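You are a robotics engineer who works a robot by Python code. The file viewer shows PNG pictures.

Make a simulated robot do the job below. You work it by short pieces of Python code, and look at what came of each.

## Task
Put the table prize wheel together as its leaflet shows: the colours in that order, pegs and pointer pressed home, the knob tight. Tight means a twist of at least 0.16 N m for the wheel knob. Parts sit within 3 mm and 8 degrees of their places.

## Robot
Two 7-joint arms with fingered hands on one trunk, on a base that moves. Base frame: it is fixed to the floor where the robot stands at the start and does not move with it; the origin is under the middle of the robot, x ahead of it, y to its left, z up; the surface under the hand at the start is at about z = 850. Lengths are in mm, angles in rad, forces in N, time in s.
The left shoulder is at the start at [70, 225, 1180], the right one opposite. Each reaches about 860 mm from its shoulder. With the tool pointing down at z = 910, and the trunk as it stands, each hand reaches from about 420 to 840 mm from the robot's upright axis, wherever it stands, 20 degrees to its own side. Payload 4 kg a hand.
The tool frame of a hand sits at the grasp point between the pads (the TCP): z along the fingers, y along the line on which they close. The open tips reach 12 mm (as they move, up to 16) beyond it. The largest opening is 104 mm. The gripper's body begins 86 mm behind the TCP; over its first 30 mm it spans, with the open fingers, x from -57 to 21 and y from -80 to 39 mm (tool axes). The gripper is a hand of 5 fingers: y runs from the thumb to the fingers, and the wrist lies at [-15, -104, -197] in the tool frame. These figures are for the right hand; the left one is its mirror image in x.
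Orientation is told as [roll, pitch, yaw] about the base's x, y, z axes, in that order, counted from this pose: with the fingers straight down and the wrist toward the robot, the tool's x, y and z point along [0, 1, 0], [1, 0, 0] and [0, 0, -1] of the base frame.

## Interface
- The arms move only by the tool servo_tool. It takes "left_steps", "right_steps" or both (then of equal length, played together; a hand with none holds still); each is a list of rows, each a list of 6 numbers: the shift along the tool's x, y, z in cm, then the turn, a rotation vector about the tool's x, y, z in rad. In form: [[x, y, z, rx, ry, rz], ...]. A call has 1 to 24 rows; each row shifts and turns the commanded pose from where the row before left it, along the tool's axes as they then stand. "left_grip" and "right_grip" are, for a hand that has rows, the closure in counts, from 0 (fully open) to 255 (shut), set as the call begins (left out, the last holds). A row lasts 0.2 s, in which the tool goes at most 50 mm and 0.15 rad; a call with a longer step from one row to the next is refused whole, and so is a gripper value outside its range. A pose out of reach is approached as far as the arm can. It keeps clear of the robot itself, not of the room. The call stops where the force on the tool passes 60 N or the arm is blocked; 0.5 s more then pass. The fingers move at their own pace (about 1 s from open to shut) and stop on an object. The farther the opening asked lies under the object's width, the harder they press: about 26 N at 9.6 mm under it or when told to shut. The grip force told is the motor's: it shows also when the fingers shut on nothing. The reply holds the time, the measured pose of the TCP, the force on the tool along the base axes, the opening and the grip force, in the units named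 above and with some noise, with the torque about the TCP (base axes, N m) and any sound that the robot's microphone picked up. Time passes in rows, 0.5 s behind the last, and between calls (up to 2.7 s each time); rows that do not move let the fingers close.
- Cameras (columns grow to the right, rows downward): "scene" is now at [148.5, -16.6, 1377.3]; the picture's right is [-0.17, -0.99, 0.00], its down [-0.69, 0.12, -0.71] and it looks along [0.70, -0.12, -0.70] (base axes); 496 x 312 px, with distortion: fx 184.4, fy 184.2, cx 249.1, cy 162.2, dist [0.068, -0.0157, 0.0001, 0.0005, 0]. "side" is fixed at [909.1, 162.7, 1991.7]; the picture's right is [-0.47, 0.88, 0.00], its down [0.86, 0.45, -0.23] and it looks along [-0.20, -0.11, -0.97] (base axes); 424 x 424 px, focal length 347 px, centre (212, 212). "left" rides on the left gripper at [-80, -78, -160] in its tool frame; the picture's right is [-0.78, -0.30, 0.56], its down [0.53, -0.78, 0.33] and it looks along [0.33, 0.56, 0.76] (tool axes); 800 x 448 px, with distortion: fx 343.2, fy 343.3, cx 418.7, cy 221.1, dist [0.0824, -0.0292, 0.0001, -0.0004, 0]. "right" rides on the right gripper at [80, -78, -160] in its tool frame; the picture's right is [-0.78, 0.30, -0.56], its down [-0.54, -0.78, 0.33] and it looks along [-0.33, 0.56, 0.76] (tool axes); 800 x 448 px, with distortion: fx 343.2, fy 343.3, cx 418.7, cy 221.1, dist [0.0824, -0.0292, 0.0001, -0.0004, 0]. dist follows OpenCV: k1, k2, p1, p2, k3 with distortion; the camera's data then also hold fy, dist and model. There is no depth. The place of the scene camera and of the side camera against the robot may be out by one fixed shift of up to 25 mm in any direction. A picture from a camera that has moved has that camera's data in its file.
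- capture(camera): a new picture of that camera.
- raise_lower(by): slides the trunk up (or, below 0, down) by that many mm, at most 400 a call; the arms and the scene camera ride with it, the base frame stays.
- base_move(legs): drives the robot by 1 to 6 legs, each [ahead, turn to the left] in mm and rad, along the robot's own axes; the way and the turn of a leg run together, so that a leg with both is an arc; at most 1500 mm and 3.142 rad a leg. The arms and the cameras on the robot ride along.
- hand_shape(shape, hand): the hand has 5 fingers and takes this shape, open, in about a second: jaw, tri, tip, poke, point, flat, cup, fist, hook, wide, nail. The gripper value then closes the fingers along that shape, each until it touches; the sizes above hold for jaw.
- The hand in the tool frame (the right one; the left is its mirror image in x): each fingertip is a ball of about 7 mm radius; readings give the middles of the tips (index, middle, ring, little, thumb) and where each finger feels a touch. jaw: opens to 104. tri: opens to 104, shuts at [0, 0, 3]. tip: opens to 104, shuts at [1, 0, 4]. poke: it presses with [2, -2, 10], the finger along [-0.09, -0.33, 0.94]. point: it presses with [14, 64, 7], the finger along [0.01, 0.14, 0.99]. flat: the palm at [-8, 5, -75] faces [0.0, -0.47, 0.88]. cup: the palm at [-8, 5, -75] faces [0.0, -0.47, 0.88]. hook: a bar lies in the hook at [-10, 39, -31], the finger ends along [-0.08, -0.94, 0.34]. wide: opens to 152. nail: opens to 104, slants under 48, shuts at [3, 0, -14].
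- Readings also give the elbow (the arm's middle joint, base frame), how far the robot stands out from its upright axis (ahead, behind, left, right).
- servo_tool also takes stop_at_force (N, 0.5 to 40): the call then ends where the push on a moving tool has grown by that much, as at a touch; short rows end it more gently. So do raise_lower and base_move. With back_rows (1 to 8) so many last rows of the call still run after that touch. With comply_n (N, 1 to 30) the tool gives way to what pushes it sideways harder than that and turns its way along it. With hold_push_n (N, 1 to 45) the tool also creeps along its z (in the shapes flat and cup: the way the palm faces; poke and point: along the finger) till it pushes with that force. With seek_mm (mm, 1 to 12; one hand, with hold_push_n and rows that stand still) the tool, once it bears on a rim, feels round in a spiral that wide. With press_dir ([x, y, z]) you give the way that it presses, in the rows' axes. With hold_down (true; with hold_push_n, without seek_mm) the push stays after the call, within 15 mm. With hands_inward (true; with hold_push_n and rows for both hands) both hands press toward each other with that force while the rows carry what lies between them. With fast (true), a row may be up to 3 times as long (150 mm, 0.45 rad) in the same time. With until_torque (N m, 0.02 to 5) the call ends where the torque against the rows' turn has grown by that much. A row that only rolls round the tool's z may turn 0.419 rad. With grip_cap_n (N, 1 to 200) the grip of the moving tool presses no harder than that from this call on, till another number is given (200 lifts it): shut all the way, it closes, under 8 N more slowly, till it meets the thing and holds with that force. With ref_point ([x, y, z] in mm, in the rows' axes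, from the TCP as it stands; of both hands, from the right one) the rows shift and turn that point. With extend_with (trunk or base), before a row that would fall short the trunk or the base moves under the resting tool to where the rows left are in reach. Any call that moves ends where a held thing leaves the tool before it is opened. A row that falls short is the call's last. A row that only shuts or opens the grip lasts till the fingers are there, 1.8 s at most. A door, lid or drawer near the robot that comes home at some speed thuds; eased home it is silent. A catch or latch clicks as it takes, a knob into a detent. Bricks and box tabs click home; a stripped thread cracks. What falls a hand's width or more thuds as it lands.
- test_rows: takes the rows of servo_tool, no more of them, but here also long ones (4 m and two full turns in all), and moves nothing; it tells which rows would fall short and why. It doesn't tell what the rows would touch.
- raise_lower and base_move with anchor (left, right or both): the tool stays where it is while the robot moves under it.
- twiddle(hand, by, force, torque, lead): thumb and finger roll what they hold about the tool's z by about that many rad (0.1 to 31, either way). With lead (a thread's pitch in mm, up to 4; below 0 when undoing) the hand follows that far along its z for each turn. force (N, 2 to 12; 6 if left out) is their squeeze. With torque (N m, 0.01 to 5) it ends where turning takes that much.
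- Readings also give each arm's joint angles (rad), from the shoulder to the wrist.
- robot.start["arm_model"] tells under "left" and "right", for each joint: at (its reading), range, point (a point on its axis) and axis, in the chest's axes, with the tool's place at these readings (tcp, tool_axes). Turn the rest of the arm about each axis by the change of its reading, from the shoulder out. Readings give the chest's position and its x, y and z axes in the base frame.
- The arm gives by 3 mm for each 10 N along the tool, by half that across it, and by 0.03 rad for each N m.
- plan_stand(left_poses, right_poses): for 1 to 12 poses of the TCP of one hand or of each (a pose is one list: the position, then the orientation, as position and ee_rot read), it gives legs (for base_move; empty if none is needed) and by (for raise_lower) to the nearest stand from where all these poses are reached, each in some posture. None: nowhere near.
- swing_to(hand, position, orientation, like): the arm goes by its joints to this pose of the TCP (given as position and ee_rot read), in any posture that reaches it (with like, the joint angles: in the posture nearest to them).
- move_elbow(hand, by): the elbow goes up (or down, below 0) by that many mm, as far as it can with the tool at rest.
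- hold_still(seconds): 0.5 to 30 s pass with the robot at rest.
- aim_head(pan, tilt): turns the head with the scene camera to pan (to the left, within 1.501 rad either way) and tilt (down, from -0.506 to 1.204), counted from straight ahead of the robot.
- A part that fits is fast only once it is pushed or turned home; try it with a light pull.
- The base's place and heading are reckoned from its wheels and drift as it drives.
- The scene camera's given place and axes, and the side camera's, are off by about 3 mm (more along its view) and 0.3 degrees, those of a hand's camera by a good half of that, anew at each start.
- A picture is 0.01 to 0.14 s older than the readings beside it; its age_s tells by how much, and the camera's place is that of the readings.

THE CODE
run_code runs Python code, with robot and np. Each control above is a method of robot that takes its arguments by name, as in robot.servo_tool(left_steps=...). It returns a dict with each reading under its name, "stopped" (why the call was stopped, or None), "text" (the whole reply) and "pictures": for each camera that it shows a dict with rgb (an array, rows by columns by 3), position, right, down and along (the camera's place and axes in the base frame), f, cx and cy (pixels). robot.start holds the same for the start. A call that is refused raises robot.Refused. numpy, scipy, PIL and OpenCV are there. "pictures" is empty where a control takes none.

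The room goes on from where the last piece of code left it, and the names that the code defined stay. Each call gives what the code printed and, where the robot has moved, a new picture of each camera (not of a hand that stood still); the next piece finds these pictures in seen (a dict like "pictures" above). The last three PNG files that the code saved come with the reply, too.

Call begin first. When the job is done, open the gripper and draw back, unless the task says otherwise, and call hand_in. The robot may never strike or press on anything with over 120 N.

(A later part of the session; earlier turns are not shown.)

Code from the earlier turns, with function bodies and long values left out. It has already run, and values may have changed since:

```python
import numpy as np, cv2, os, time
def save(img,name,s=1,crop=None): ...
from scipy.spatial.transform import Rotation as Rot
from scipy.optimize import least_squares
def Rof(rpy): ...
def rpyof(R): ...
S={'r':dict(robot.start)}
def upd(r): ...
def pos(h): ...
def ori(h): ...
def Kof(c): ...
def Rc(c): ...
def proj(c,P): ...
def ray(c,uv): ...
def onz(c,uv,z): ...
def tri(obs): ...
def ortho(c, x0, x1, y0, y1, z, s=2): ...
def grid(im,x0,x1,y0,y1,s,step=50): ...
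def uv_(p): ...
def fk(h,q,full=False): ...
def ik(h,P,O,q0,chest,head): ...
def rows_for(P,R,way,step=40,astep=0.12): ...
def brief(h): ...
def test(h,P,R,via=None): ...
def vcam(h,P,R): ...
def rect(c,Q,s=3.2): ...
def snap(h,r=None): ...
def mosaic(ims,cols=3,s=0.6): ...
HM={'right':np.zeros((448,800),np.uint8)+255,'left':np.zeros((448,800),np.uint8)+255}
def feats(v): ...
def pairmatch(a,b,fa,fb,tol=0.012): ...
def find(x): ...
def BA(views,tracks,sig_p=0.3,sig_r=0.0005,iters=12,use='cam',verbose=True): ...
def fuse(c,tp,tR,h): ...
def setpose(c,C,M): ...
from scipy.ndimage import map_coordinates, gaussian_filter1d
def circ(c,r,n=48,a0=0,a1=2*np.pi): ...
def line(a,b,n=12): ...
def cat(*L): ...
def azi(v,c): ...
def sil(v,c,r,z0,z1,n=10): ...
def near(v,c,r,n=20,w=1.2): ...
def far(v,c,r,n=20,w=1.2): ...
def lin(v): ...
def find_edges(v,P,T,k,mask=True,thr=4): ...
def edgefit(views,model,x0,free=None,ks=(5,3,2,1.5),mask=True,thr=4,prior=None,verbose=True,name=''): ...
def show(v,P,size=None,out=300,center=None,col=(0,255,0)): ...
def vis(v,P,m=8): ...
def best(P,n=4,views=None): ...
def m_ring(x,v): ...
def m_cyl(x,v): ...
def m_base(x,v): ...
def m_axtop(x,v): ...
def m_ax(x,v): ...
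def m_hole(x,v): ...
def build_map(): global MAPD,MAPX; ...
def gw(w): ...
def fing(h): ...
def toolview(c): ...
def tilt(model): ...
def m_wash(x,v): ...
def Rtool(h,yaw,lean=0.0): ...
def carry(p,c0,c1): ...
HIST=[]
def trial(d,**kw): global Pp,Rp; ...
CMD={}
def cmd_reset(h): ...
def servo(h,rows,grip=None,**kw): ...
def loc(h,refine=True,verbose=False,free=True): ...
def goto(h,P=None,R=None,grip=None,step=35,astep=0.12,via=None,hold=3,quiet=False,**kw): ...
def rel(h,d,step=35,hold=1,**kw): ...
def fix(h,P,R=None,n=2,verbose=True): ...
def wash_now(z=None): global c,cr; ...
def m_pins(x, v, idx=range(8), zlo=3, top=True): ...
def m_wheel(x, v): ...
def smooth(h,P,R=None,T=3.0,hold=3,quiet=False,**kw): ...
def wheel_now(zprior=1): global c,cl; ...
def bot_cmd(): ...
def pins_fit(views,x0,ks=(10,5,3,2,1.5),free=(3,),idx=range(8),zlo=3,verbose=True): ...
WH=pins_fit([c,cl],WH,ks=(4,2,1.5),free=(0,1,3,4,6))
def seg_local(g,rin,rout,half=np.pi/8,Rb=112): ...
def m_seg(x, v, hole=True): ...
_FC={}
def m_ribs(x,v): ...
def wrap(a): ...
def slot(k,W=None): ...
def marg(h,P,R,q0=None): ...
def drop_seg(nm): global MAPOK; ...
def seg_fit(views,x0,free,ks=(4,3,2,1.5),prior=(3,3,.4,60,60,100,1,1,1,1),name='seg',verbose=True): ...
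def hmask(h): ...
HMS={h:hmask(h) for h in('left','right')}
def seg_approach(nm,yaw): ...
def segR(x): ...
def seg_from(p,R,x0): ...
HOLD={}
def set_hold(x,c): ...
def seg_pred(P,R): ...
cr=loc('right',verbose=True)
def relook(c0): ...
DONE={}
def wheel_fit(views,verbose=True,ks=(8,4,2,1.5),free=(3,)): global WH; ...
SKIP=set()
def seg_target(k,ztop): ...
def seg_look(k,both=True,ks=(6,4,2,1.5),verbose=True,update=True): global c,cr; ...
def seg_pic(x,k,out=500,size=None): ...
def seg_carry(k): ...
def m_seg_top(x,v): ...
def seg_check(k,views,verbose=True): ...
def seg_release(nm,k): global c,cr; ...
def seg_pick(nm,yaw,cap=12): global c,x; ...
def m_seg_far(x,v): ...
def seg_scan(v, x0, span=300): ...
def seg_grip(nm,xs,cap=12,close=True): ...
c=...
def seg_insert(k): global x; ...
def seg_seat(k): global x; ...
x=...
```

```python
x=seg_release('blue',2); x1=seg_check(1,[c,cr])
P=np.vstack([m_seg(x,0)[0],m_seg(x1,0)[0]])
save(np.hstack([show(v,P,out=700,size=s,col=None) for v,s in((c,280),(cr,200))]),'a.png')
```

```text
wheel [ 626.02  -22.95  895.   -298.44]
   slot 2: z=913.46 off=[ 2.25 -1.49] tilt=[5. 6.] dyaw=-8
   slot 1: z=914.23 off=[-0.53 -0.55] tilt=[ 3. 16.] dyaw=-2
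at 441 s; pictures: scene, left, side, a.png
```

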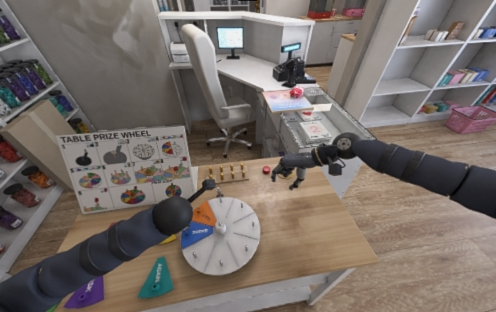

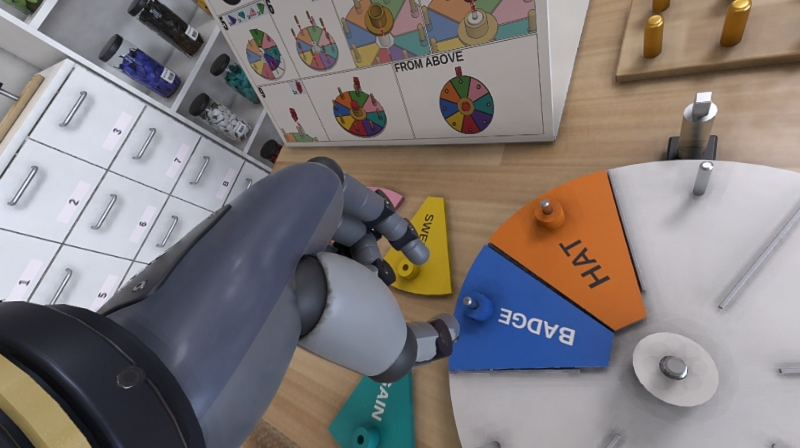

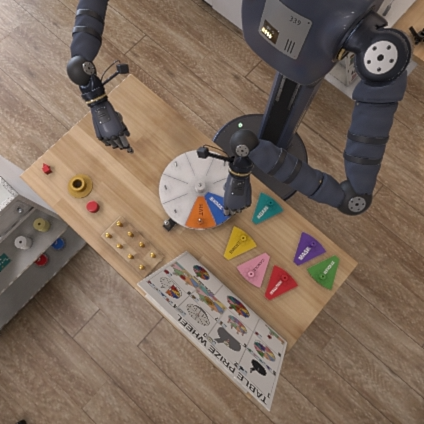

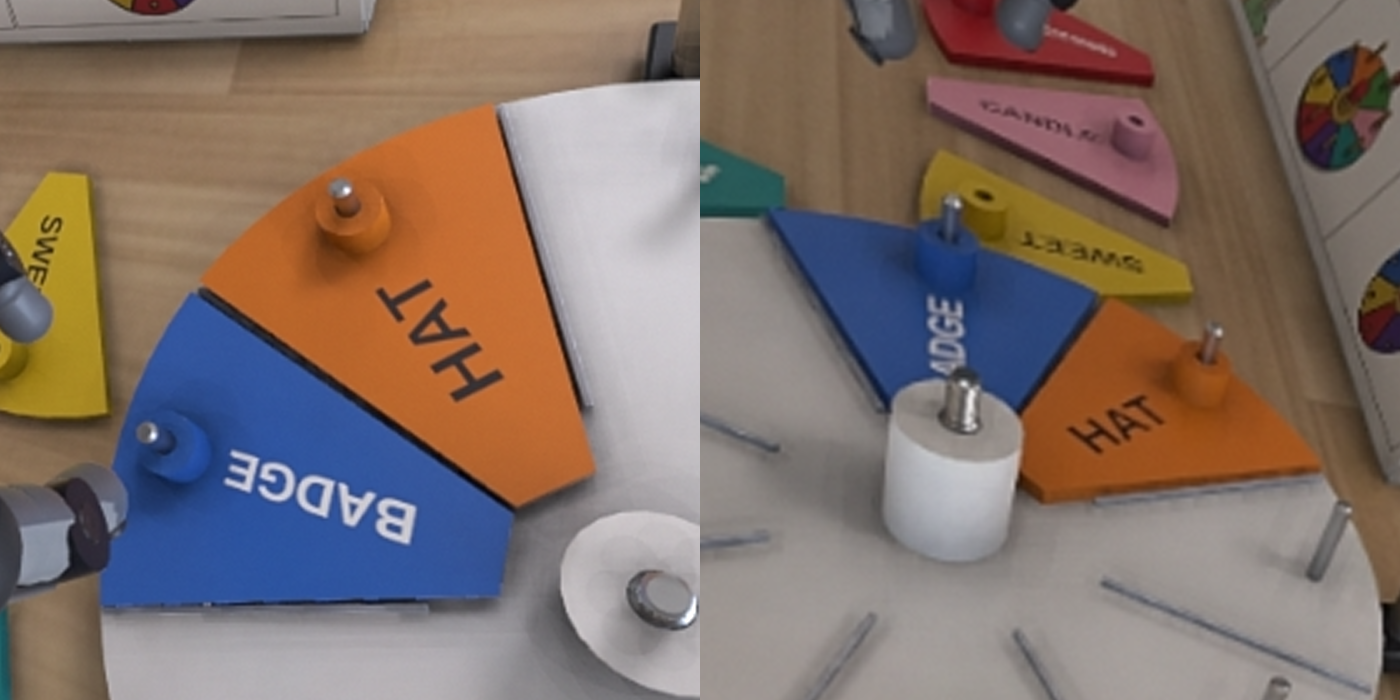

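```python
WT=np.zeros(2)
def Rt_(t): return Rot.from_rotvec([t[0]/1000,t[1]/1000,0]).as_matrix()
def m_full(x,v):
    # cx,cy,zdisc,phase,tx,ty
    R=Rt_(x[4:6]); vv={'position':R.T@(v['position']-x[:3])}
    L=[m_pins([0,0,0,x[3],111.85,2.9,31.1],vv,[k],zlo=(23 if k in DONE else 3)) for k in range(8) if k not in SKIP]
    if 'hub' not in SKIP: L+=[far(vv,[0,0,36.7],15.9,20,1.5),sil(vv,[0,0],15.9,14,32,6)]
    for k in range(8):
        if k not in DONE:
            a=x[3]/1000+k*np.pi/4; L.append(circ([0,0,0],134.07,8,a-.3,a+.35))
    P,T=cat(*L); return P@R.T+x[:3],T@R.T
def wheel_full(views,verbose=True,ks=(4,3,2,1.5),prior=(2,2,1,100,20,20)):
    x=edgefit(views,m_full,np.r_[WH[:4],WT],ks=ks,prior=prior,verbose=verbose,name='   full'); return x
xf=wheel_full([c,cr]); wheel_full([c]); wheel_full([cr])
save(np.hstack([show(v,np.vstack([m_full(xf,v)[0],m_seg(x,0)[0]]),out=750,size=s) for v,s in((c,420),(cr,330))]),'a.png')
```

```text
full [ 625.48  -22.99  894.85 -297.08   -4.79    3.54] views 2 n 335 med 0.24
   full [ 625.22  -22.81  895.32 -297.71   -1.08    3.42] views 1 n 103 med 0.1
   full [ 625.53  -23.14  894.97 -297.5    -5.38    4.12] views 1 n 232 med 0.15
at 441 s; pictures: a.png
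```

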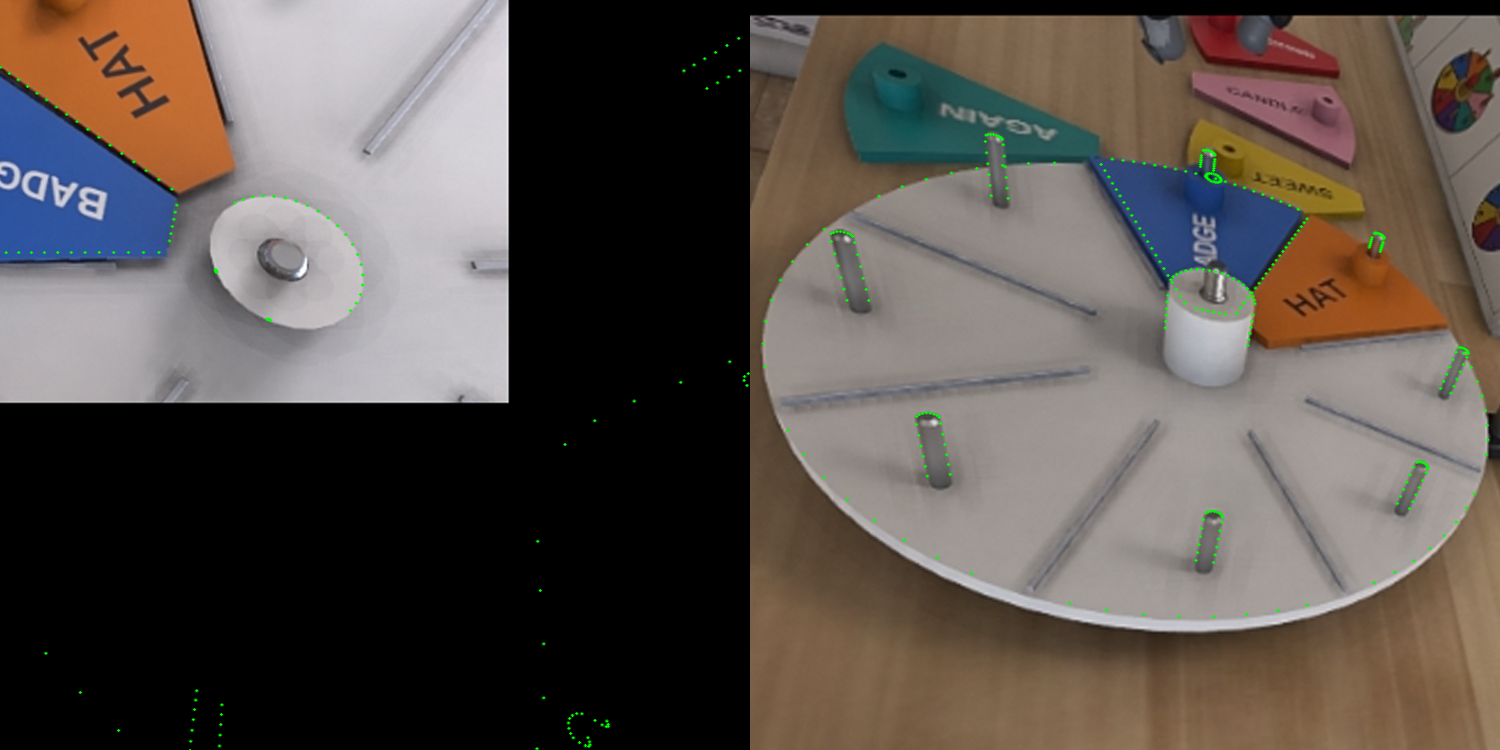

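```python
def seg_outline(x,v,mode):
    # counter-clockwise outline; mode 'sil': full silhouette, 'top': only top edges with hidden side face
    R=segR(x); P,T,N=seg_local(x[6],x[7],x[8],x[9]/1000); T=T.copy()
    T*=np.sign(np.cross(N,T)[:,2])[:,None]
    key=(id(v),mode)
    if key not in _FC:
        Pw=(P+[0,0,-14])@R.T+x[:3]; _FC[key]=((v['position']-Pw)*(N@R.T)).sum(1)>0
    f=_FC[key]; P=P+[0,0,-14]; P[f,2]=-20
    if mode=='top': P=P[~f];T=T[~f]
    return P@R.T+x[:3],T@R.T
def chroma(im):
    im=im+6.0; return im/im.sum(-1,keepdims=True)
def seg_col(v,x):
    R=segR(x); P=np.array([[a,b,-14] for a in(-35,-25,-15,-5,5,12) for b in(-22,-16,16,22)])@R.T+x[:3]; u=proj(v,P)
    M=v.get('mask',HM[v['hand']]); ok=(u[:,0]>1)&(u[:,0]<798)&(u[:,1]>1)&(u[:,1]<446); u=u[ok].astype(int); u=u[M[u[:,1],u[:,0]]>0]
    if len(u)<4: return None
    return np.median(chroma(lin(v)[u[:,1],u[:,0]]),0)
def find_edges_col(v,P,T,k,col):
    u=proj(v,P);t=proj(v,P+0.05*T)-u;t/=np.linalg.norm(t,axis=1)[:,None]+1e-12;n=np.c_[-t[:,1],t[:,0]]  # n points outward
    ok=(u[:,0]>k+4)&(u[:,0]<795-k)&(u[:,1]>k+4)&(u[:,1]<443-k)
    M=v.get('mask',HM[v['hand']]); ok&=M[np.clip(u[:,1],0,447).astype(int),np.clip(u[:,0],0,799).astype(int)]>0
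    s=np.arange(-k-2,k+2.01,0.2); pr=0
    for o in(-0.7,0,0.7):
        pts=u[:,None,:]+s[None,:,None]*n[:,None,:]+o*t[:,None,:]
        pr=pr+cv2.remap(lin(v),pts[...,0].astype(np.float32),pts[...,1].astype(np.float32),cv2.INTER_LINEAR)/3
    g=np.linalg.norm(gaussian_filter1d(pr,2.0,axis=1,order=1,mode='nearest'),axis=2)*5
    sat=np.linalg.norm(col-1/3); m=np.exp(-(np.linalg.norm(chroma(pr)-col,axis=2)/(0.45*sat))**2)
    w=np.clip(m[:,:-20]-0.8*m[:,20:],0,1); g=g[:,10:-10]; s=s[10:-10]; gw=g*w*(1-0.3*(s/k)**2)
    j=np.clip(gw.argmax(1),1,len(s)-2); i=np.arange(len(j)); ok&=w[i,j]>0.25
    for _ in range(4): j=np.clip(j+(g[i,j+1]>g[i,j])-1*(g[i,j-1]>np.maximum(g[i,j],g[i,j+1])),1,len(s)-2)
    a,b,c_=g[i,j-1],g[i,j],g[i,j+1]; off=s[j]+0.2*np.clip(0.5*(a-c_)/(a-2*b+c_-1e-9),-1.5,1.5); ok&=b>4
    return u+off[:,None]*n,n,ok,b
def seg_fit2(views,x0,free,prior,ks=(8,5,3,2),mode='sil',hole=True,verbose=False,name='seg'):
    _FC.clear(); x=np.array(x0,float); cols=[seg_col(v,x) for v in views]; prior=np.array(prior,float)
    hm=lambda x:(lambda P,T:(P@segR(x).T+x[:3],T@segR(x).T))(*circ([0,0,0],3.35,20))
    for k in ks:
        D=[]
        for v,col in zip(views,cols):
            if col is None: continue
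            q,n,ok,b=find_edges_col(v,*seg_outline(x,v,mode),k,col); D.append((v,q,n,ok,lambda xx,v=v:seg_outline(xx,v,mode)[0],1.0))
            if hole and v is views[0]:
                q,n,ok,b=find_edges(v,*hm(x),min(k,3),False); D.append((v,q,n,ok,lambda xx:hm(xx)[0],1.0))
        def res(y):
            xx=x.copy();xx[free]=y
            return np.concatenate([(((proj(v,f(xx))-q)*n).sum(1)*w)[ok] for v,q,n,ok,f,w in D])
        y=x[free].copy(); sc=max(0.35,k/4)
        for it in range(3):
            r0=res(y); w=1/np.sqrt(1+(r0/sc)**2) if (it or k<ks[0]) else np.ones(len(r0))*0.7
            y=least_squares(lambda y:np.r_[res(y)*w,0.6*(y-np.array(x0)[free])/prior[free]],y,max_nfev=6).x
        x[free]=y
    r0=res(y); FIT['n']=len(r0); FIT['med']=np.median(np.abs(r0)) if len(r0) else 9
    if verbose: print(name,x[:6].round(2),'n',FIT['n'],'med',round(FIT['med'],2))
    return x
FIT={}
def slot(k,W=None):
    a=WH[3]/1000+k*np.pi/4; R=Rt_(WT); top=WH[:3]+R@[111.85*np.cos(a),111.85*np.sin(a),31.1]
    return top-[0,0,31.1],a
def wheel_fit(views,verbose=True,ks=(8,4,2,1.5),free=None):
    global WH,WT
    x=edgefit(views,m_full,np.r_[WH[:4],WT],free=[3],ks=ks[:2],verbose=False)
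    x=edgefit(views,m_full,x,ks=(3,2,1.5),prior=(.3,.3,.1,100,4,4),verbose=False)
    WH[:4]=x[:4]; WT=x[4:6]
    if verbose: print('   wheel',x.round(2))
def seg_check(k,views,verbose=True):
    p,a=slot(k); x0=np.r_[p[:2],p[2]+20,WT,a*1000,1.68,28,132.93,391.6]
    x=seg_fit2(views,x0,[0,1,2,3,4,5],(.25,.25,2,30,30,60),ks=(4,3,2),mode='top',hole=False)
    if verbose: print(f"   slot {k}: dz={x[2]-p[2]-20:.2f} off={(x[:2]-p[:2]).round(2)} dtilt={(x[3:5]-WT).round(0)} dyaw={wrap(x[5]/1000-a)*1000:.0f} n={FIT['n']} med={FIT['med']:.2f}")
    return x
wheel_fit([c,cr]); x=seg_check(2,[c,cr]); x1=seg_check(1,[c,cr])
# replay the blue descent with the new fit
Ls=[v for v in HIST if v['hand']=='left'][-11:-1]; Rs=[v for v in HIST if v['hand']=='right'][-11:-1]
HOLD['p']=np.array([-1.2,0.56,-1.46]); xx=None
for a,b in zip(Ls,Rs):
    x0=np.r_[a['P']+a['R']@HOLD['p'],0,0,slot(2)[1]*1000,1.68,28,132.93,391.6]
    xx=seg_fit2([a,b],x0,[0,1,2,3,4,5],(1,1,.5,30,30,100),hole=x0[2]>935); print(a['t'],b['t'],(xx-x0)[:6].round(2),x0[2].round(1),FIT)
```

```text
wheel [ 625.48  -23.    894.88 -297.1    -4.75    3.43]
   slot 2: dz=-0.79 off=[-0.22 -0.02] dtilt=[-8.  7.] dyaw=13 n=56 med=0.11
   slot 1: dz=-1.13 off=[-0.14  0.23] dtilt=[ 9. -6.] dyaw=-6 n=81 med=0.09
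426.9 426.9 [  0.5    0.64  -0.74  16.93 -17.98  22.92] 958.2 {'n': 140, 'med': np.float64(0.15787606581175068)}
427.8 427.8 [ 0.24  0.21 -0.25 -0.23  8.35  7.71] 953.9 {'n': 140, 'med': np.float64(0.24599680866528995)}
428.7 428.7 [ 0.11  0.11 -0.07 -0.41  5.83  6.73] 948.9 {'n': 140, 'med': np.float64(0.18060869563412144)}
429.2 429.2 [ 0.16  0.1  -0.14  1.83  6.77 16.34] 949.5 {'n': 140, 'med': np.float64(0.26740173373852494)}
430.5 430.5 [  0.04   0.56  -0.05  15.46  11.54 -31.47] 942.6 {'n': 137, 'med': np.float64(0.13476201597940124)}
431.7 431.7 [  0.     0.61  -0.    -6.43   7.01 -35.81] 935.1 {'n': 134, 'med': np.float64(0.1681725674049504)}
433.3 433.3 [  0.29   0.71   0.2  -16.87  14.   -20.7 ] 924.7 {'n': 110, 'med': np.float64(0.16589644151013716)}
434.2 434.2 [ 0.23  0.45 -0.04 14.43 19.22 12.69] 921.6 {'n': 106, 'med': np.float64(0.13908225703235244)}
435.1 435.1 [ 0.19  0.11 -0.14 21.38 13.13 20.06] 917.7 {'n': 104, 'med': np.float64(0.23138208382850495)}
437.4 437.4 [  0.63   0.84   0.09 -19.75  17.63  13.52] 912.2 {'n': 103, 'med': np.float64(0.22663113303504934)}
at 441 s; pictures: none, as the robot has not moved
```

```python
def seg_look(k,verbose=True,update=True,ks=(8,5,3,2)):
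    global c,cr
    c=loc('left',free=update); c['mask']=HMS['left']; cr=loc('right'); x0=seg_pred(c['P'],c['R'])
    x=seg_fit2([c,cr],x0,[0,1,2,3,4,5],(1,1,.6,30,30,100),ks=ks,hole=x0[2]>934); f=dict(FIT)
    wheel_fit([c,cr],verbose=False); p,a=slot(k); bot=x[:3]+segR(x)@[0,0,-20]
    if update: set_hold(x,c)
    if verbose: print(f"   z={x[2]:.1f} off={(bot-p)[:2].round(2)} tilt={x[3:5].round(0)} dyaw={wrap(x[5]/1000-a)*1000:.0f} ph={WH[3]:.0f} intool={(c['R'].T@(x[:3]-c['P'])).round(2)} F={np.array(S['r']['left_wrist_force'])} n={c['nin']},{cr['nin']} fit={f['n']},{f['med']:.2f}")
    return x
def seg_grip(nm,xs,cap=12,close=True):
    if close: r=servo('left',[[0]*6]*5,255,grip_cap_n=cap); print(brief('left'),fing('left'))
    drop_seg(nm); cg=loc('left'); cg['mask']=HMS['left']
    xg=seg_fit2([cg],seg_scan(cg,xs),[0,1,2,3,4,5],(2,2,.3,60,60,100),verbose=True,name='gripped'); set_hold(xg,cg); print('in tool',HOLD['p'])
    rel('left',[0,0,20],step=5,hold=2,quiet=True); c=loc('left'); c['mask']=HMS['left']
    x=seg_fit2([c],seg_pred(c['P'],c['R']),[0,1,2,3,4,5],(1,1,.3,60,60,100),verbose=True,name='lifted'); set_hold(x,c); print('in tool',HOLD['p'],'gf',S['r']['left_grip_force'])
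    return x,c,np.hstack([show(cg,m_seg(xg,0)[0],out=500),show(c,m_seg(x,0)[0],out=500)])
def seg_seat(k):
    global x
    for z in (923,920,918.5):
        dy=wrap(x[5]/1000-slot(k)[1]); Rz=Rot.from_rotvec([0,0,-0.7*dy]).as_matrix(); R=Rz@CMD['left']['R']
        P=np.r_[slot(k)[0][:2],z]-R@HOLD['p']
        r=goto('left',P,R,step=2,hold=1,stop_at_force=2.5,quiet=True); x=seg_look(k,update=False)
        if (abs(wrap(x[5]/1000-slot(k)[1]))<0.008 and z<921) or r['stopped']: break
    r=goto('left',CMD['left']['P']+[0,0,913.5-x[2]],None,step=1,hold=1,stop_at_force=2.5,quiet=True); x=seg_look(k,update=False)
    return x
def seg_carry(k):
    P,R=seg_target(k,990)
    t=test('left',seg_target(k,915)[0],R,via=[(np.r_[CMD['left']['P'][:2],P[2]],CMD['left']['R']),(P,R)])
    if not t.startswith('every'): print(t); return None
    smooth('left',np.r_[CMD['left']['P'][:2],P[2]],None,T=1.4,hold=0,quiet=True)
    smooth('left',P,R,T=2.6,quiet=True); loc('left')
    goto('left',*seg_target(k,962),step=12,quiet=True); x=seg_look(k,ks=(12,8,5,3,2))
    goto('left',*seg_target(k,954),step=5,hold=2,quiet=True); x=seg_look(k)
    return x
im=seg_pick('yellow',-0.3); save(im,'a.png')
if S['r']['left_grip_force']>6 and np.abs(x[3:5]).max()<150:
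    x=seg_carry(3); save(seg_pic(x,3,600),'b.png')
```

```text
yellow [ 702.86  173.88  870.45    0.      0.   2888.96    1.68   28.    132.93  391.6 ] views 1 n 49 med 0.06
l p=[704.7 173.7 869.9] rpy=[0.0, 0.003, -0.306] F=[ 0.6  0.1 -0.8] T=[ 0.    0.02 -0.01] w=32.9 gf=0.1 stop=None boss off pinch [ 0.21 -0.61  0.96] tips=[[0.3, 22.8, 4.2], [8.0, -4.7, -46.9], [24.5, -7.9, -54.8], [36.3, -8.3, -61.5], [-0.3, -24.3, 2.5]] touch=None
l p=[703.3 173.6 868.4] rpy=[0.0, 0.003, -0.306] F=[ 0.  -0.2 -0.6] T=[-0.02  0.   -0.01] w=13.7 gf=12.0 stop=None tips=[[-2.6, 12.4, 3.1], [8.3, -2.4, -58.7], [25.5, -5.8, -65.1], [37.3, -6.2, -69.9], [-0.1, -12.4, 2.7]] touch=[[-2.3, 9.6, 3.7], None, None, None, [-1.8, -8.2, 2.8]]
gripped [ 704.21  172.71  870.51    5.67   -0.93 2809.4 ] n 57 med 0.11
in tool [-0.433  0.809 -1.259]
lifted [ 704.22  172.96  890.48   -6.89   29.4  2823.4 ] n 57 med 0.09
in tool [-0.533  0.855 -1.375] gf 11.7
   z=961.0 off=[-0.03  0.23] tilt=[-4. 11.] dyaw=60 ph=-297 intool=[-1.13  0.77 -1.47] F=[ 0.3  0.3 -0.5] n=38,83 fit=110,0.10
   z=953.0 off=[0.96 1.77] tilt=[ -2. -20.] dyaw=4 ph=-297 intool=[-1.18  0.69 -1.7 ] F=[-0.6  0.2 -0.9] n=38,87 fit=112,0.26
at 459 s; pictures: scene, left, side, a.png, b.png
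```

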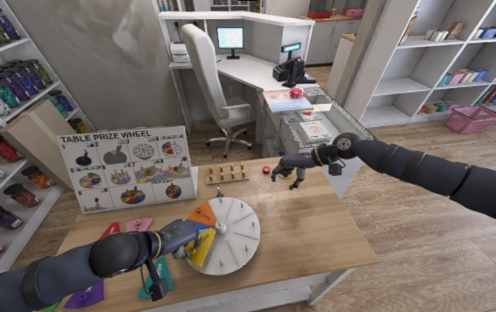

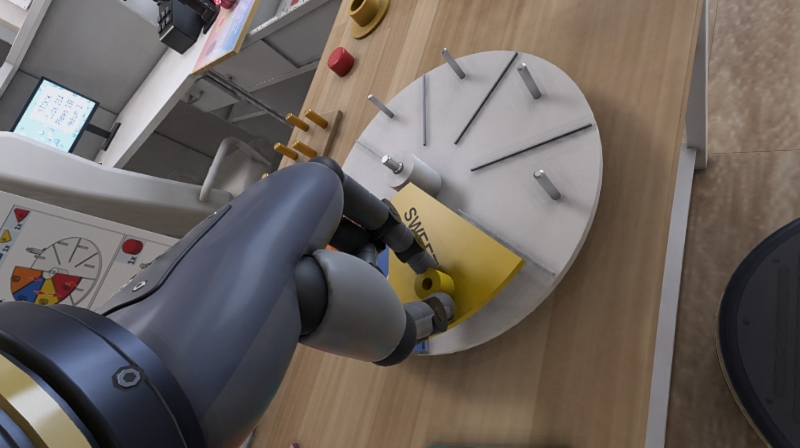

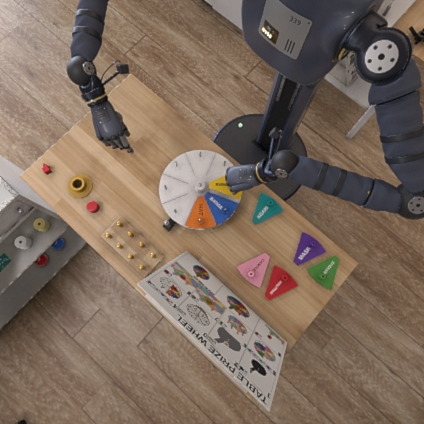

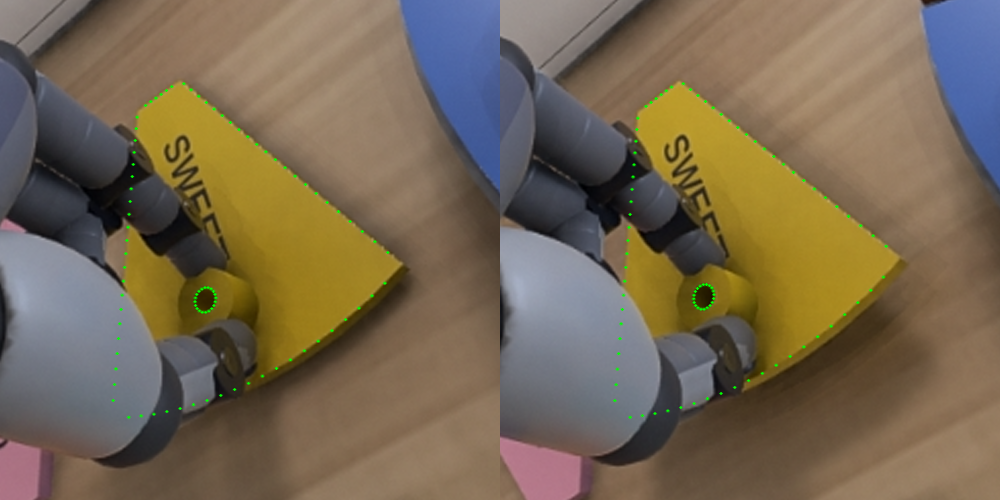

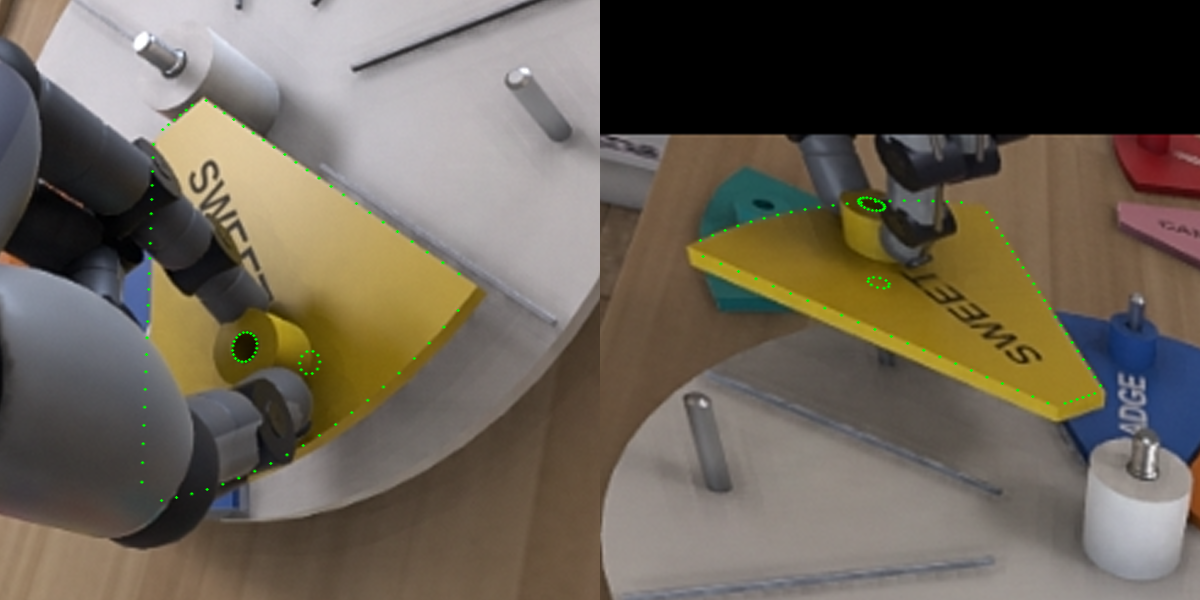

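```python
def seg_place(nm,k):
    global x
    if seg_insert(k):
        x=seg_seat(k)
        if x[2]<916.2:
            x=seg_release(nm,k)
            save(np.hstack([show(v,m_seg(x,0)[0],out=600,size=s,col=None) for v,s in((c,300),(cr,220))]),'a.png'); return True
    save(seg_pic(x,k,600),'a.png'); return False
print(seg_place('yellow',3))
```

```text
z=950.2 off=[ 0.5  -0.15] tilt=[4. 4.] dyaw=3 ph=-297 intool=[-1.1   0.77 -1.49] F=[0.3 0.1 0.5] n=32,85 fit=118,0.12
   z=951.1 off=[0.78 0.36] tilt=[3. 5.] dyaw=2 ph=-297 intool=[-1.19  0.62 -1.73] F=[-0.3  0.2 -1. ] n=33,90 fit=117,0.10
   z=949.9 off=[1.31 0.5 ] tilt=[ 0. -2.] dyaw=-14 ph=-297 intool=[-1.02  0.65 -1.58] F=[ 0.6 -0.4 -0.3] n=28,74 fit=114,0.15
   z=950.2 off=[ 1.07 -0.98] tilt=[-1.  6.] dyaw=2 ph=-297 intool=[-1.06  0.52 -1.78] F=[ 0.5 -0.8 -0.6] n=35,82 fit=110,0.07
   z=943.6 off=[0.21 0.74] tilt=[ 2. -4.] dyaw=4 ph=-298 intool=[-1.06  0.6  -1.75] F=[ 0.2 -0.4  0.2] n=25,92 fit=109,0.18
   z=935.1 off=[-0.06  0.76] tilt=[-2. -8.] dyaw=8 ph=-305 intool=[-0.96  0.73 -1.45] F=[-1.3  0.2 -0.3] n=23,95 fit=110,0.24
   z=924.6 off=[-0.38  0.18] tilt=[ 2. -6.] dyaw=3 ph=-303 intool=[-0.88  0.79 -1.47] F=[-0.5 -0.1 -1.2] n=23,90 fit=93,0.24
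   z=922.4 off=[-0.62  0.34] tilt=[ 3. -3.] dyaw=-0 ph=-300 intool=[-0.98  0.71 -1.52] F=[ 0.2  0.2 -0.2] n=27,85 fit=95,0.10
   z=919.8 off=[-0.48  0.21] tilt=[1. 0.] dyaw=-1 ph=-300 intool=[-0.92  0.79 -1.3 ] F=[-0.7 -0.3 -0.8] n=21,85 fit=94,0.08
   z=914.8 off=[ 0.15 -0.31] tilt=[-0.  5.] dyaw=1 ph=-300 intool=[-1.02  0.56 -1.59] F=[-0.7  0.1 -0.3] n=22,94 fit=98,0.09
   wheel [ 625.9   -22.57  894.71 -301.97   -4.01    3.99]
   slot 3: dz=-1.57 off=[0.19 0.05] dtilt=[-1. -6.] dyaw=7 n=61 med=0.14
True
at 474 s; pictures: scene, left, side, a.png
```

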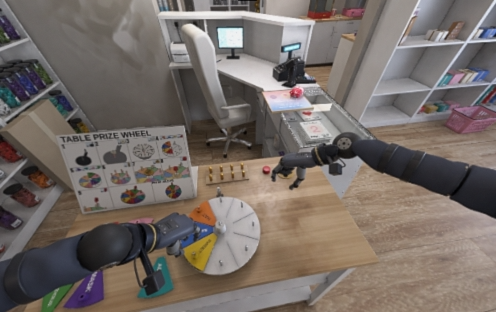

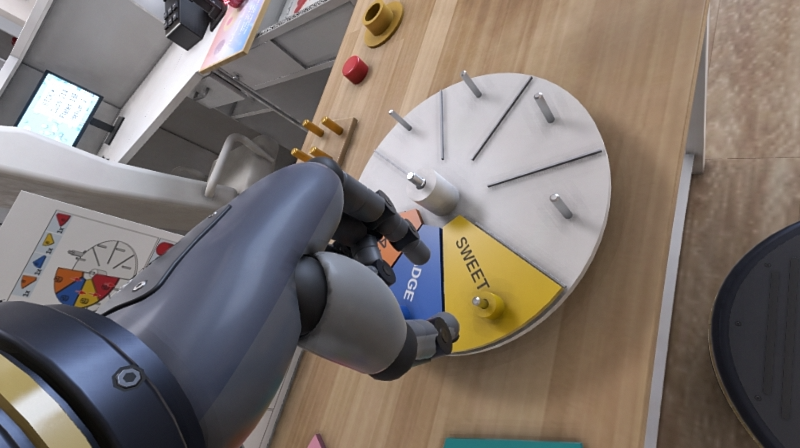

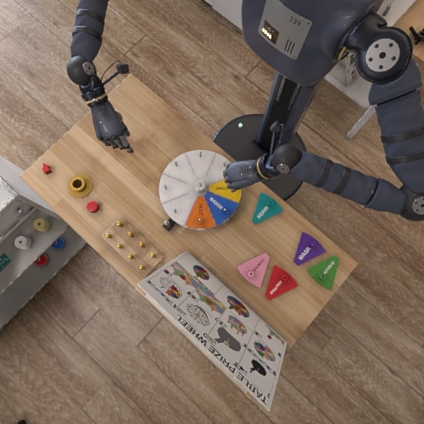

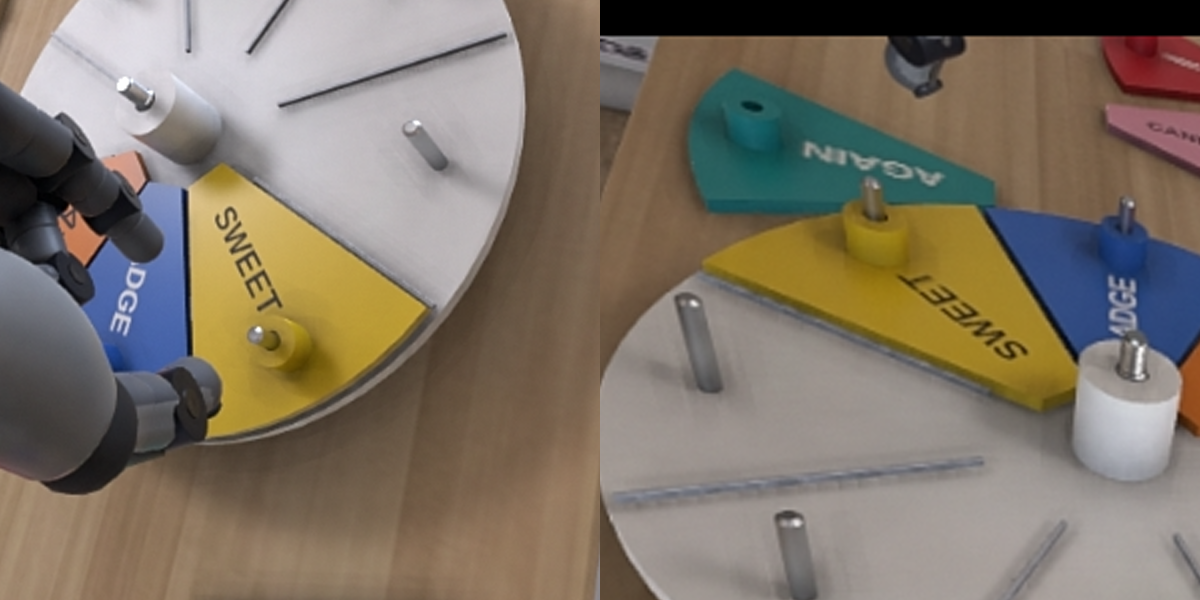

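```python
im=seg_pick('red',-0.45)
if S['r']['left_grip_force']>6 and np.abs(x[3:5]).max()<150:
    x=seg_carry(4)
    if x is not None and FIT['med']<0.5: print(seg_place('red',4))
```

```text
red [ 755.8   345.55  870.45    0.      0.   2889.45    1.68   28.    132.93  391.6 ] views 1 n 45 med 0.1
l p=[756.6 345.2 869.7] rpy=[0.002, 0.005, -0.445] F=[-0.5 -0.2  0.7] T=[ 0.03 -0.03  0.  ] w=29.4 gf=0.1 stop=None boss off pinch [-0.08  0.44  0.7 ] tips=[[-0.2, 23.0, 3.6], [8.5, -4.2, -46.3], [24.4, -7.5, -55.4], [36.2, -7.1, -62.0], [0.1, -24.4, 3.2]] touch=None
l p=[755.3 346.8 868. ] rpy=[0.002, 0.005, -0.445] F=[0.7 0.7 0.2] T=[-0.03 -0.02  0.01] w=11.4 gf=11.9 stop=None tips=[[-1.0, 12.4, 4.1], [8.9, -3.3, -56.6], [25.3, -5.4, -64.8], [37.1, -6.0, -70.3], [-0.7, -14.4, 2.8]] touch=[[-1.9, 8.2, 4.5], None, None, None, [0.4, -9.4, 3.2]]
gripped [ 755.04  345.83  870.52   10.89    0.7  2779.63] n 53 med 0.08
in tool [-0.296 -0.009 -1.834]
lifted [ 755.76  344.55  891.3    16.28   28.2  2792.11] n 54 med 0.11
in tool [-0.726  0.397 -1.905] gf 11.8
   z=961.3 off=[ 0.39 -0.55] tilt=[-25. -17.] dyaw=15 ph=-302 intool=[-0.4  -0.18 -1.78] F=[-0.7  0.4 -1.3] n=313,82 fit=113,0.17
   z=953.7 off=[ 0.88 -0.49] tilt=[-0.  0.] dyaw=-2 ph=-301 intool=[-0.4  -0.23 -1.8 ] F=[-0.3 -0.3  0.1] n=297,81 fit=112,0.10
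   z=950.9 off=[ 0.19 -0.32] tilt=[-0. -0.] dyaw=-4 ph=-301 intool=[-0.41 -0.21 -1.8 ] F=[ 1.8  0.1 -0.5] n=303,87 fit=112,0.14
   z=943.9 off=[0.43 0.78] tilt=[10. 11.] dyaw=-56 ph=-304 intool=[-0.31  0.02 -1.82] F=[-0.4  0.6  0.5] n=320,69 fit=115,0.19
   z=936.3 off=[0.37 0.39] tilt=[-0. 10.] dyaw=-1 ph=-306 intool=[-1.02 -0.03 -1.84] F=[-0.5  0.4 -0.2] n=310,84 fit=114,0.21
   z=924.8 off=[-0.44 -0.15] tilt=[-0. 15.] dyaw=9 ph=-314 intool=[-1.08 -0.1  -2.02] F=[ 0.1  0.  -0.8] n=320,91 fit=93,0.20
   z=923.4 off=[-0.05  0.94] tilt=[ 1. 11.] dyaw=-1 ph=-315 intool=[-0.9  -0.03 -1.79] F=[-0.5  0.2 -0.7] n=340,90 fit=93,0.17
   z=919.9 off=[-0.15  0.5 ] tilt=[ 7. 14.] dyaw=-36 ph=-320 intool=[-0.6  -0.18 -2.22] F=[ 0.1  0.2 -0.8] n=312,89 fit=94,0.19
   z=919.1 off=[-0.11  0.53] tilt=[ 9. 17.] dyaw=-12 ph=-320 intool=[-0.54 -0.1  -2.06] F=[ 0.   0.5 -0.1] n=332,90 fit=94,0.16
   z=915.5 off=[ 0.54 -0.47] tilt=[ 14. -31.] dyaw=-1 ph=-324 intool=[-1.88 -0.27 -3.09] F=[-0.7  0.9 -0.6] n=317,87 fit=92,0.29
   wheel [ 625.93  -22.86  894.72 -327.1    -5.05    2.78]
   slot 4: dz=0.05 off=[ 0.4  -0.58] dtilt=[  0. -40.] dyaw=-2 n=84 med=0.43
True
at 506 s; pictures: scene, left, side, a.png
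```

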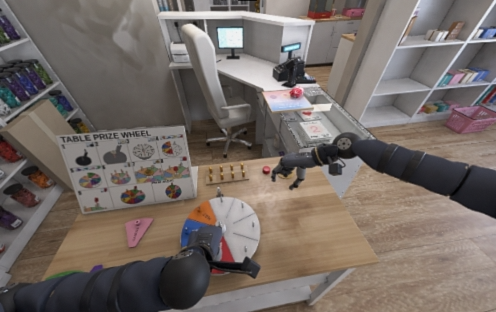

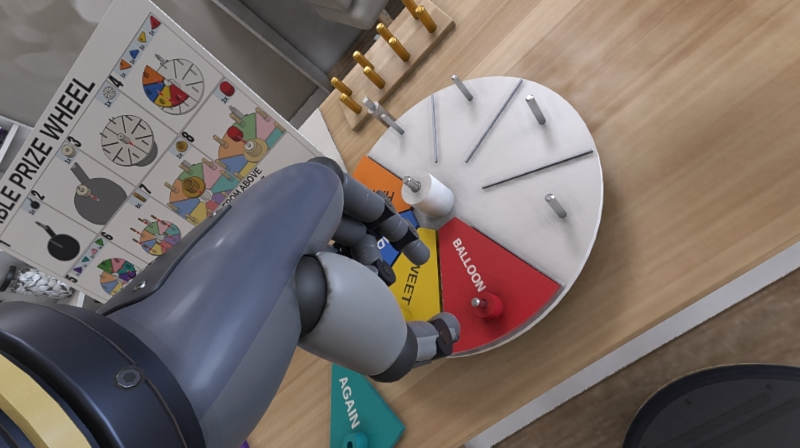

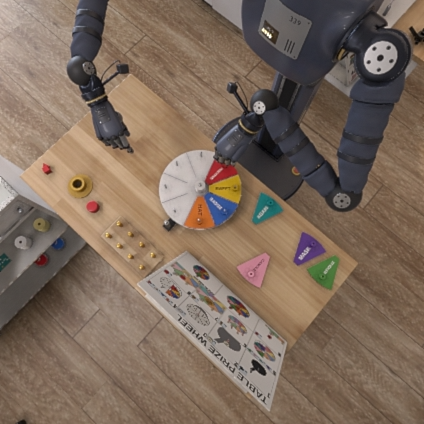

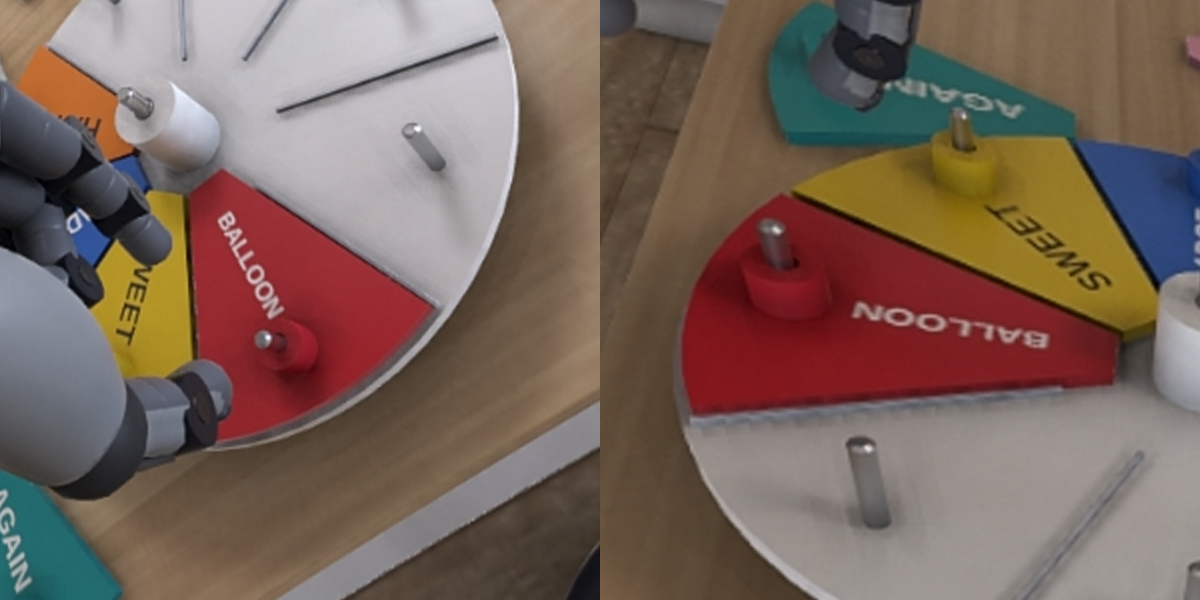

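```python
def seg_nom(k,dz=-1.1):
    p,a=slot(k); return np.r_[p[:2],p[2]+20+dz,WT,a*1000,1.68,28,132.93,391.6]
def nom_pic(k,views,sizes,out=750):
    xn=seg_nom(k); P=m_seg(xn,0)[0]
    return np.hstack([show(v,P,out=out,size=s) for v,s in zip(views,sizes)])
save(nom_pic(4,[c,cr],[160,170]),'a.png')
```

```text
at 506 s; pictures: a.png
```

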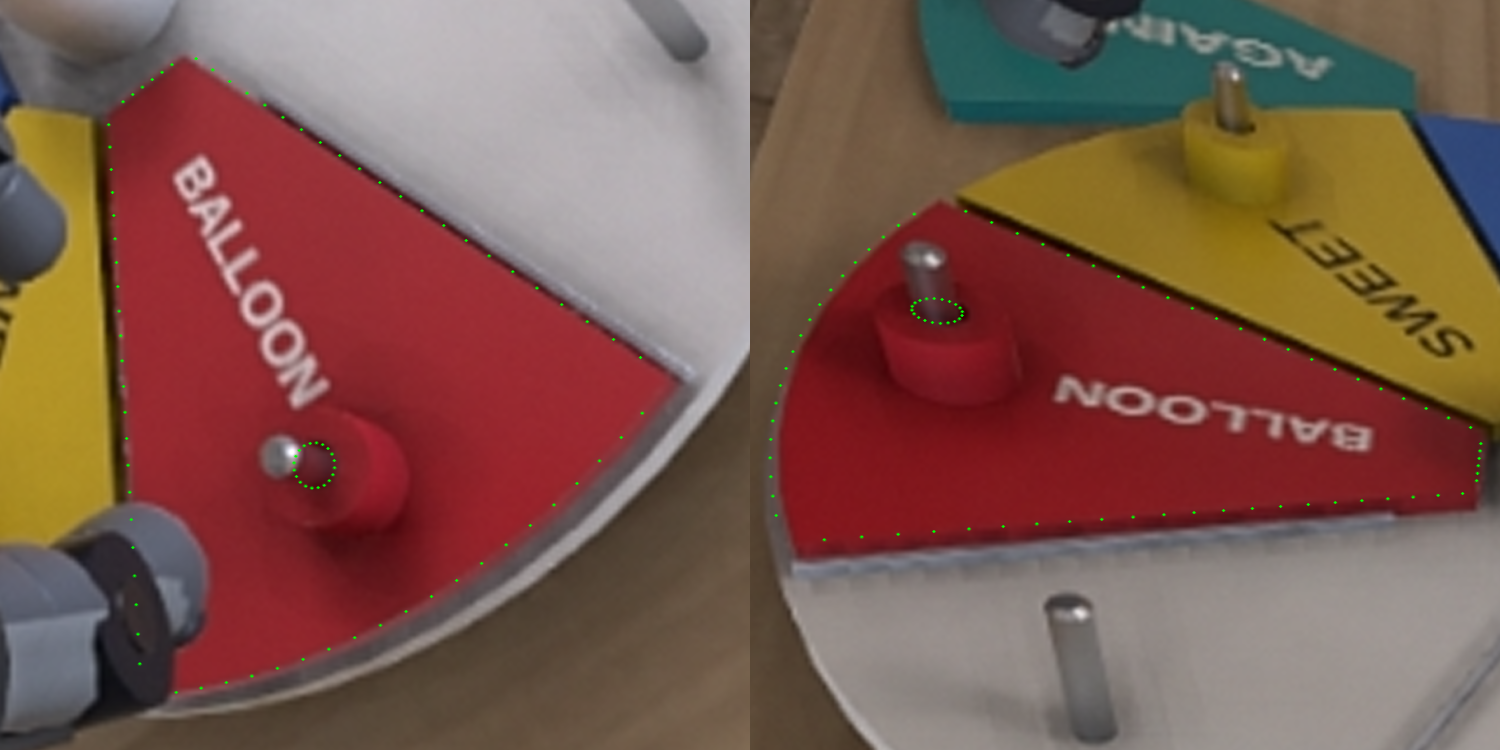

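```python
OBS=([640,-330,1030],[0.2,-0.3,0.85])
vc=vcam('right',*OBS); print([proj(vc,slot(k)[0]+[0,0,50])[0].round().tolist() for k in range(8)],test('right',*OBS)[:40])
goto('right',*OBS); cr=loc('right',verbose=True)
im=seg_pick('purple',-1.15)
if S['r']['left_grip_force']>6 and np.abs(x[3:5]).max()<150:
    x=seg_carry(5)
    if x is not None and FIT['med']<0.5: print(seg_place('purple',5)); save(nom_pic(5,[c,cr],[190,170],600),'a.png')
```

```text
[[342.0, 122.0], [315.0, 81.0], [251.0, 43.0], [166.0, 23.0], [97.0, 39.0], [112.0, 97.0], [220.0, 151.0], [314.0, 154.0]] every row is in reach
right fingertips a
r p=[ 640.2 -328.1 1030.8] rpy=[0.202, -0.299, 0.854] F=[-0.3 -0.5  0.2] T=[0.   0.01 0.  ] w=47.1 gf=0.0 stop=None
r loc [ 640.21 -328.16 1030.28] [0.2028, -0.3003, 0.8518] d [-0.46  0.56 -0.02] n 70 sd [0.18 0.2  0.23]
purple [ 615.36  382.09  870.45    0.      0.   2889.82    1.68   28.    132.93  391.6 ] views 1 n 34 med 0.08
l p=[616.8 380.8 869.3] rpy=[-0.004, 0.004, -1.156] F=[ 0.1  0.  -0.5] T=[ 0.   -0.02 -0.02] w=30.5 gf=0.1 stop=None boss off pinch [-0.3   0.12 -0.32] tips=[[0.1, 23.2, 3.6], [8.1, -4.2, -47.5], [24.8, -6.8, -56.0], [36.3, -8.0, -62.1], [0.3, -23.7, 3.0]] touch=None
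l p=[616.6 380.7 869.5] rpy=[-0.004, 0.004, -1.156] F=[-1.5  0.2  0.9] T=[0.03 0.01 0.01] w=10.6 gf=11.8 stop=None tips=[[-1.3, 10.9, 4.4], [7.6, -4.3, -57.2], [24.7, -6.6, -63.8], [35.6, -7.6, -69.3], [0.3, -14.5, 3.1]] touch=[[-1.0, 7.0, 3.7], None, None, None, [-0.3, -8.9, 2.5]]
gripped [ 615.01  382.18  870.42   19.72  -85.46 2837.63] n 49 med 0.22
in tool [-0.221 -0.704 -1.084]
lifted [ 613.99  382.04  889.39    0.41   47.33 2823.96] n 50 med 0.07
in tool [-0.013 -1.016 -1.269] gf 12.2
   z=961.7 off=[-0.44 -0.78] tilt=[-39.  26.] dyaw=-4 ph=-327 intool=[-0.21 -1.29 -1.58] F=[ 0.6 -0.3 -0.7] n=139,71 fit=113,0.21
   z=953.7 off=[ 1.96 -0.01] tilt=[0. 7.] dyaw=5 ph=-327 intool=[-0.05 -1.02 -1.11] F=[-0.2 -0.9 -0.6] n=120,72 fit=111,0.19
   z=949.0 off=[0.5  1.15] tilt=[-4. -4.] dyaw=-5 ph=-327 intool=[-0.08 -1.12 -1.23] F=[-0.9 -0.5  0.6] n=130,70 fit=111,0.17
   z=950.2 off=[0.5  0.45] tilt=[ 2. -5.] dyaw=1 ph=-328 intool=[ 0.02 -0.96 -0.92] F=[ 0.7  0.5 -1.2] n=121,70 fit=111,0.17
   z=943.3 off=[0.15 0.41] tilt=[ 2. -4.] dyaw=2 ph=-328 intool=[-0.   -1.02 -1.02] F=[-0.1 -0.5 -0.3] n=120,71 fit=111,0.19
   z=934.4 off=[-0.16  0.27] tilt=[ -3. -12.] dyaw=-30 ph=-328 intool=[ 0.24 -1.37 -1.15] F=[ 0.4 -0.2  0.2] n=138,70 fit=113,0.17
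   z=923.8 off=[ 0.29 -0.04] tilt=[-11. -14.] dyaw=-50 ph=-333 intool=[ 0.33 -1.25 -0.56] F=[ 0.7  0.  -1.3] n=149,73 fit=92,0.20
   z=922.5 off=[ 0.12 -0.4 ] tilt=[-7. -5.] dyaw=-20 ph=-329 intool=[ 0.17 -1.01 -0.54] F=[0.4 0.1 0.2] n=177,70 fit=93,0.18
   z=919.1 off=[ 0.07 -0.4 ] tilt=[-8. -6.] dyaw=0 ph=-328 intool=[ 0.08 -1.29 -0.97] F=[-0.5  0.5 -0.2] n=192,66 fit=92,0.16
   z=914.9 off=[0.28 0.69] tilt=[ 23. -25.] dyaw=32 ph=-318 intool=[-0.69 -1.27 -0.97] F=[-0.1 -1.   0.2] n=210,71 fit=92,0.26
   wheel [ 626.06  -22.84  893.89 -318.71   -8.14   -6.8 ]
   slot 5: dz=2.15 off=[-0.01  0.11] dtilt=[27.  8.] dyaw=36 n=69 med=0.21
True
at 539 s; pictures: scene, right, left, side, a.png
```

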